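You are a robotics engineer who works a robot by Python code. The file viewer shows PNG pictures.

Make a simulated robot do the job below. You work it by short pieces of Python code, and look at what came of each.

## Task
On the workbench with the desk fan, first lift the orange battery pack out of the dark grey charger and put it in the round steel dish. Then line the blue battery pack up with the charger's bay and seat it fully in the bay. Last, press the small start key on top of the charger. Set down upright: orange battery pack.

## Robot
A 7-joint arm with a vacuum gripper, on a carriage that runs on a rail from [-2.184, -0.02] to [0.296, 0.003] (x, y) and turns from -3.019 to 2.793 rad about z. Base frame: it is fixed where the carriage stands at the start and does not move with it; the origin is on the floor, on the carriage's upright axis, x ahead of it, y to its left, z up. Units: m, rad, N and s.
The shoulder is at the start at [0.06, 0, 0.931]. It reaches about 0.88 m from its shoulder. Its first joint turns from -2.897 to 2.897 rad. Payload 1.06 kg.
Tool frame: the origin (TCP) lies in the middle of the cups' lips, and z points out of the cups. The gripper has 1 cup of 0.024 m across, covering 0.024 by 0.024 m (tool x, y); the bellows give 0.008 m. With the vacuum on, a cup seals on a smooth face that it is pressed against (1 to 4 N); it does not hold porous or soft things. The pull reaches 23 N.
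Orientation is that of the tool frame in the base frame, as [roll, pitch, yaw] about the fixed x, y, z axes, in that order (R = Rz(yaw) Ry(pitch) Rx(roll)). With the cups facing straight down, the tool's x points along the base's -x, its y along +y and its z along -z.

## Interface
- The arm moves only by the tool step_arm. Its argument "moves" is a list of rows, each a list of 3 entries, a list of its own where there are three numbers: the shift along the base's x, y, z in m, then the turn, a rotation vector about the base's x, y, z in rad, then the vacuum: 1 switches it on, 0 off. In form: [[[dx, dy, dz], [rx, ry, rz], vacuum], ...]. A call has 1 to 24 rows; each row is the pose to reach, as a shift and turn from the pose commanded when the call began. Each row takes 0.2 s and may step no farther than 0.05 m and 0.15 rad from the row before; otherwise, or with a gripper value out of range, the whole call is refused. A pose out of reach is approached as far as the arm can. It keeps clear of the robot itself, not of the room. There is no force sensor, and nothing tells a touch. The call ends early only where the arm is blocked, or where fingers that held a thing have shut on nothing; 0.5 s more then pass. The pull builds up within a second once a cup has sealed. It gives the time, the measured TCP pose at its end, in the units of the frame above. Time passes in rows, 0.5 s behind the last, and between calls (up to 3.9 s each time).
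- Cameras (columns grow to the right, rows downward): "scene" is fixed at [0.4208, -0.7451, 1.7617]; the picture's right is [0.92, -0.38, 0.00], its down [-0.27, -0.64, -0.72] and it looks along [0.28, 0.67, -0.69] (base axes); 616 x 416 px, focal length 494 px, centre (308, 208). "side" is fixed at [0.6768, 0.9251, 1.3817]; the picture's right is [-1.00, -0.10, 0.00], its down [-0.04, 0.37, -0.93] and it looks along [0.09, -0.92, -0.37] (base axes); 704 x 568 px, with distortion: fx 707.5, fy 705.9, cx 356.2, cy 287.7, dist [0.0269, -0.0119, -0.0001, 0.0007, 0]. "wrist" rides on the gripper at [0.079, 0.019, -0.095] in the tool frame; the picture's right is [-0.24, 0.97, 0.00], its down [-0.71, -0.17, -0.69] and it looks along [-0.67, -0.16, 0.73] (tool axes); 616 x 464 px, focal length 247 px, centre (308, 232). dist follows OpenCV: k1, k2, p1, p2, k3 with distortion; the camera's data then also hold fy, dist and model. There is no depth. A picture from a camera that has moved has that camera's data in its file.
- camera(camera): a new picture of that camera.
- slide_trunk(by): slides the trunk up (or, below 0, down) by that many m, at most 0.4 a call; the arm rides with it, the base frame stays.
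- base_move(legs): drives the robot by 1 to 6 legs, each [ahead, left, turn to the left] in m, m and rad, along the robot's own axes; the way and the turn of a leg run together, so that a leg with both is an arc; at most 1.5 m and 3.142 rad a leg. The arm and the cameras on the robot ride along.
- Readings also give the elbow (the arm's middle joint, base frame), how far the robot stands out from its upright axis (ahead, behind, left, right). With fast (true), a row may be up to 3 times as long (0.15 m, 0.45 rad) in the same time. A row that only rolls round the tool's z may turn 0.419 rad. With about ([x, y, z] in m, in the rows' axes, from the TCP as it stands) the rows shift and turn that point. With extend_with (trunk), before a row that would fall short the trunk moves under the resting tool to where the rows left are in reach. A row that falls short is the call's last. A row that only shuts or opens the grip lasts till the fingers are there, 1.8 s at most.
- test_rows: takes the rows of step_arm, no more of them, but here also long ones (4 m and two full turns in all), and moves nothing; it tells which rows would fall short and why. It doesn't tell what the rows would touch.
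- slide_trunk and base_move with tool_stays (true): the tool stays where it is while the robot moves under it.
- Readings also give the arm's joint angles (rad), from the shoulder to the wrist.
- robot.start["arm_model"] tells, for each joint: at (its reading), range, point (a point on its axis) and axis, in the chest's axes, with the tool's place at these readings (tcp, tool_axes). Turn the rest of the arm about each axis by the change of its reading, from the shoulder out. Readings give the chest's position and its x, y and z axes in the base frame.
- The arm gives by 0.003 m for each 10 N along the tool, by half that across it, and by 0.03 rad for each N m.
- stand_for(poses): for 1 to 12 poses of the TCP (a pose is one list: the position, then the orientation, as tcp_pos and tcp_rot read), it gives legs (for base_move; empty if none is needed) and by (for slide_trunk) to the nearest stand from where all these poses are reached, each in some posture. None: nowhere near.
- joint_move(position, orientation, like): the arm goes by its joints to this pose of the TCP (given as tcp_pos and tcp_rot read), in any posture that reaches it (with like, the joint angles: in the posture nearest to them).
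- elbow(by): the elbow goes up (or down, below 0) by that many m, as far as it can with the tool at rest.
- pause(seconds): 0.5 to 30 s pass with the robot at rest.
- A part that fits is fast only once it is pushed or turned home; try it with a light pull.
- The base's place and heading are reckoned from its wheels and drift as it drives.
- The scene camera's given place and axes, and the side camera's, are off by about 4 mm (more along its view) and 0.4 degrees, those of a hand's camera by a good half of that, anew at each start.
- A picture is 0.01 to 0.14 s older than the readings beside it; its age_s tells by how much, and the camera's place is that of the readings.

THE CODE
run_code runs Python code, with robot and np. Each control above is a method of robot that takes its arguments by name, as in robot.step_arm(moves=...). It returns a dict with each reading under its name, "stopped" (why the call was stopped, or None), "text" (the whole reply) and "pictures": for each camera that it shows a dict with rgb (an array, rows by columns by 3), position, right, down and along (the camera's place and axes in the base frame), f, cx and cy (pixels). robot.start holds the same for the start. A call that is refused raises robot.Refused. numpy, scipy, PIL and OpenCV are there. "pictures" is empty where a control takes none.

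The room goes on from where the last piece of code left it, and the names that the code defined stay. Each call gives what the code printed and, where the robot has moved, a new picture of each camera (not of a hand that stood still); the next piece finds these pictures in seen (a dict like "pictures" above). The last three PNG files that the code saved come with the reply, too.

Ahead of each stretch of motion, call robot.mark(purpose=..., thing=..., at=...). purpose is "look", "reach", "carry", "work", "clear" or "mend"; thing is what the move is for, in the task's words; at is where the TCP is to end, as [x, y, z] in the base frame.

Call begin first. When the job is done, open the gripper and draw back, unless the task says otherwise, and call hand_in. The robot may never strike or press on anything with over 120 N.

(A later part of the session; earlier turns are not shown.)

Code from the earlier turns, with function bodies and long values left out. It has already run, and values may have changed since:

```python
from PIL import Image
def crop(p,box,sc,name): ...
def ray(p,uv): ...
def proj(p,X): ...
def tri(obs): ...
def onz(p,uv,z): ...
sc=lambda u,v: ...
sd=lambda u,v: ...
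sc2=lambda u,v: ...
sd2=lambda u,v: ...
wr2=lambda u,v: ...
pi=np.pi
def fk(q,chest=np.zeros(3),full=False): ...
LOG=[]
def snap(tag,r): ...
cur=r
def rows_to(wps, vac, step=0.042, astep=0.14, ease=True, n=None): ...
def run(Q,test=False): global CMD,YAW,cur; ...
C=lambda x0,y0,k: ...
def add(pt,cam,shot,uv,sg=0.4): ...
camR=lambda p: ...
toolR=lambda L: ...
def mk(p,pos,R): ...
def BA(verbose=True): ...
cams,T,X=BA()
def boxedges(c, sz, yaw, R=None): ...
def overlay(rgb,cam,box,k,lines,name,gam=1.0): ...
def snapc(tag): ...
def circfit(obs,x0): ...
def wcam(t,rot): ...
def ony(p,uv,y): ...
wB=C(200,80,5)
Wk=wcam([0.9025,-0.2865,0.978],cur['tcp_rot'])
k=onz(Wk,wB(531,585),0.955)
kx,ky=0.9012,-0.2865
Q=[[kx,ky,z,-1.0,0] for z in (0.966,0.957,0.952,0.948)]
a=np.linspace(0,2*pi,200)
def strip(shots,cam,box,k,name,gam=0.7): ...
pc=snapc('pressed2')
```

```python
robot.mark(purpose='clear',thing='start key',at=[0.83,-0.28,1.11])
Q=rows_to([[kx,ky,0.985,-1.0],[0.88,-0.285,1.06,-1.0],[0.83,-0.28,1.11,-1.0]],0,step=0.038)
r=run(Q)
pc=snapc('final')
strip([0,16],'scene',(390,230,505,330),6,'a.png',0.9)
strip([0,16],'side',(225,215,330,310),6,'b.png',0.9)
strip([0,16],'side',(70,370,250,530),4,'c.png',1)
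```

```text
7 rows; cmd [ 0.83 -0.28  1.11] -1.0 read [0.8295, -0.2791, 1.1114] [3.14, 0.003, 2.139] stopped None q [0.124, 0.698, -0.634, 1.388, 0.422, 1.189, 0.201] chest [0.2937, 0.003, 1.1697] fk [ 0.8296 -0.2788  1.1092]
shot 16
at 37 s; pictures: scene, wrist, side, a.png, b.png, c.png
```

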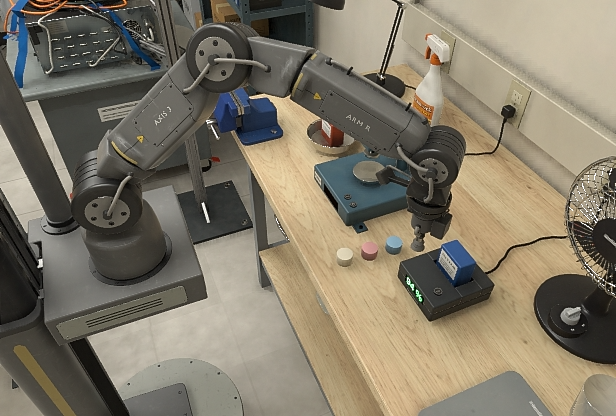

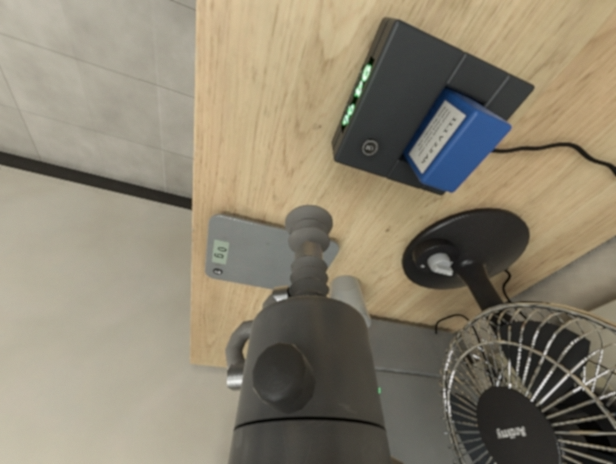

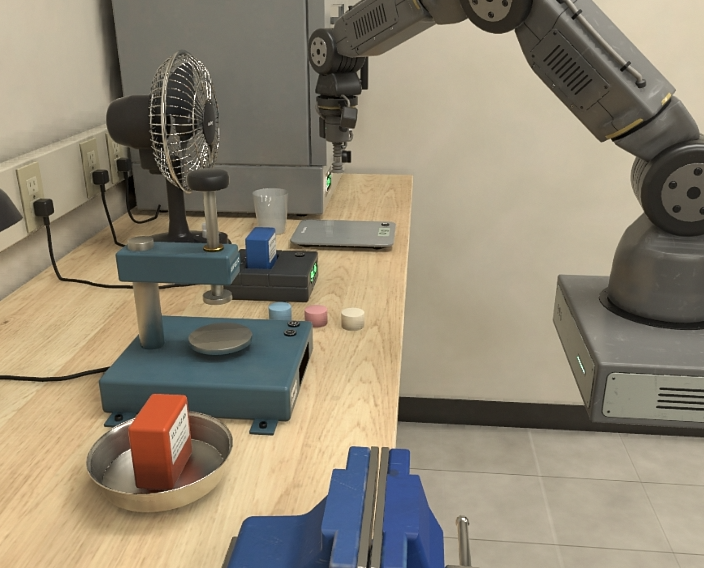

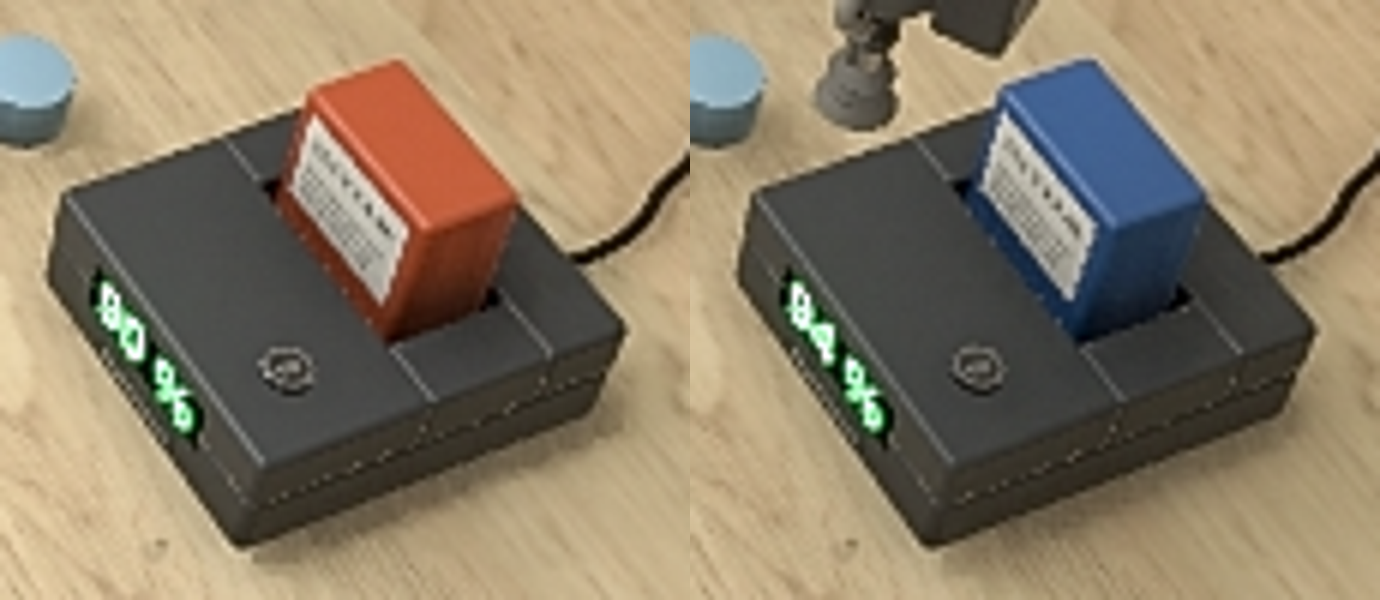

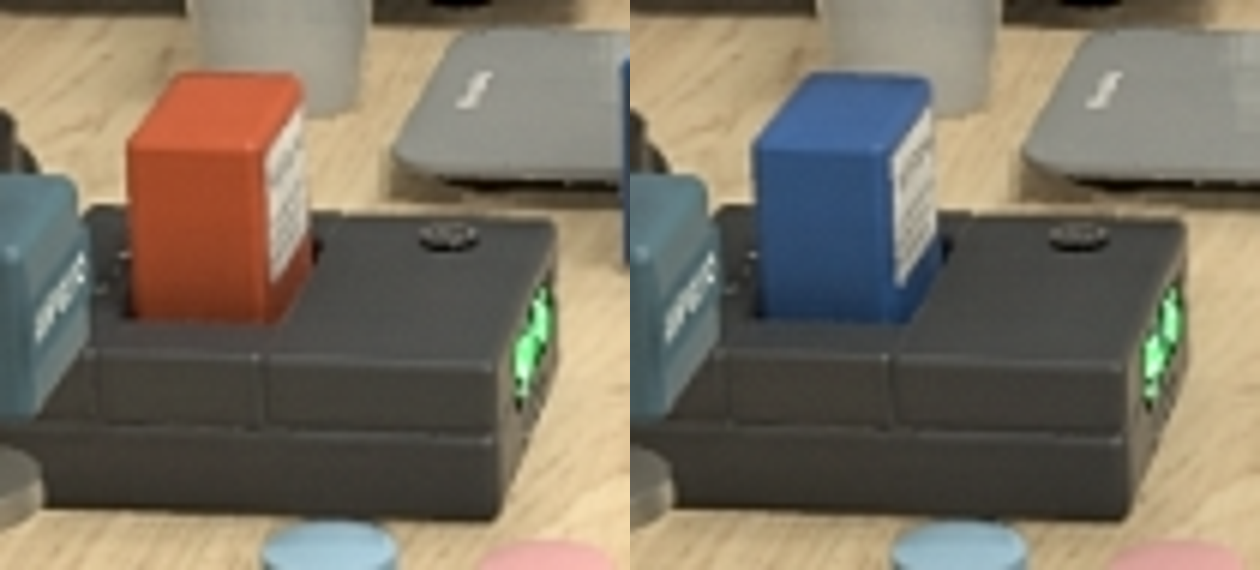

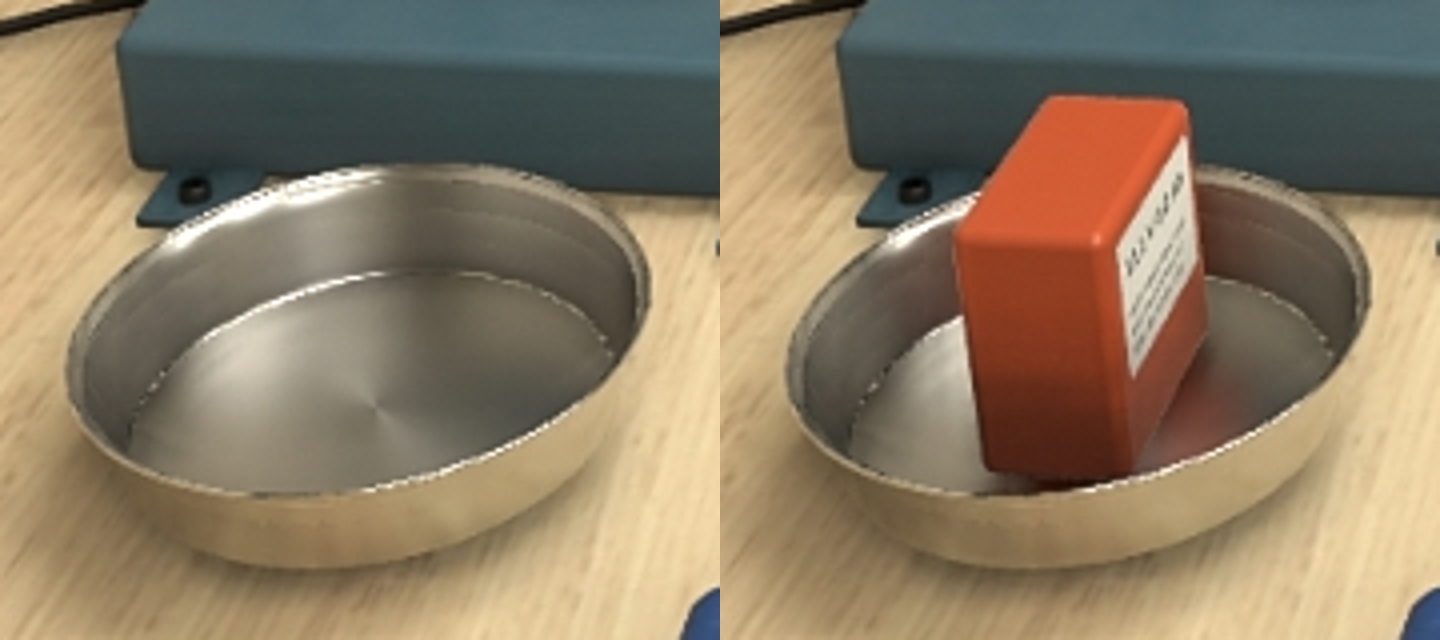

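Request:
hand_in()

```text
Handed in.
```

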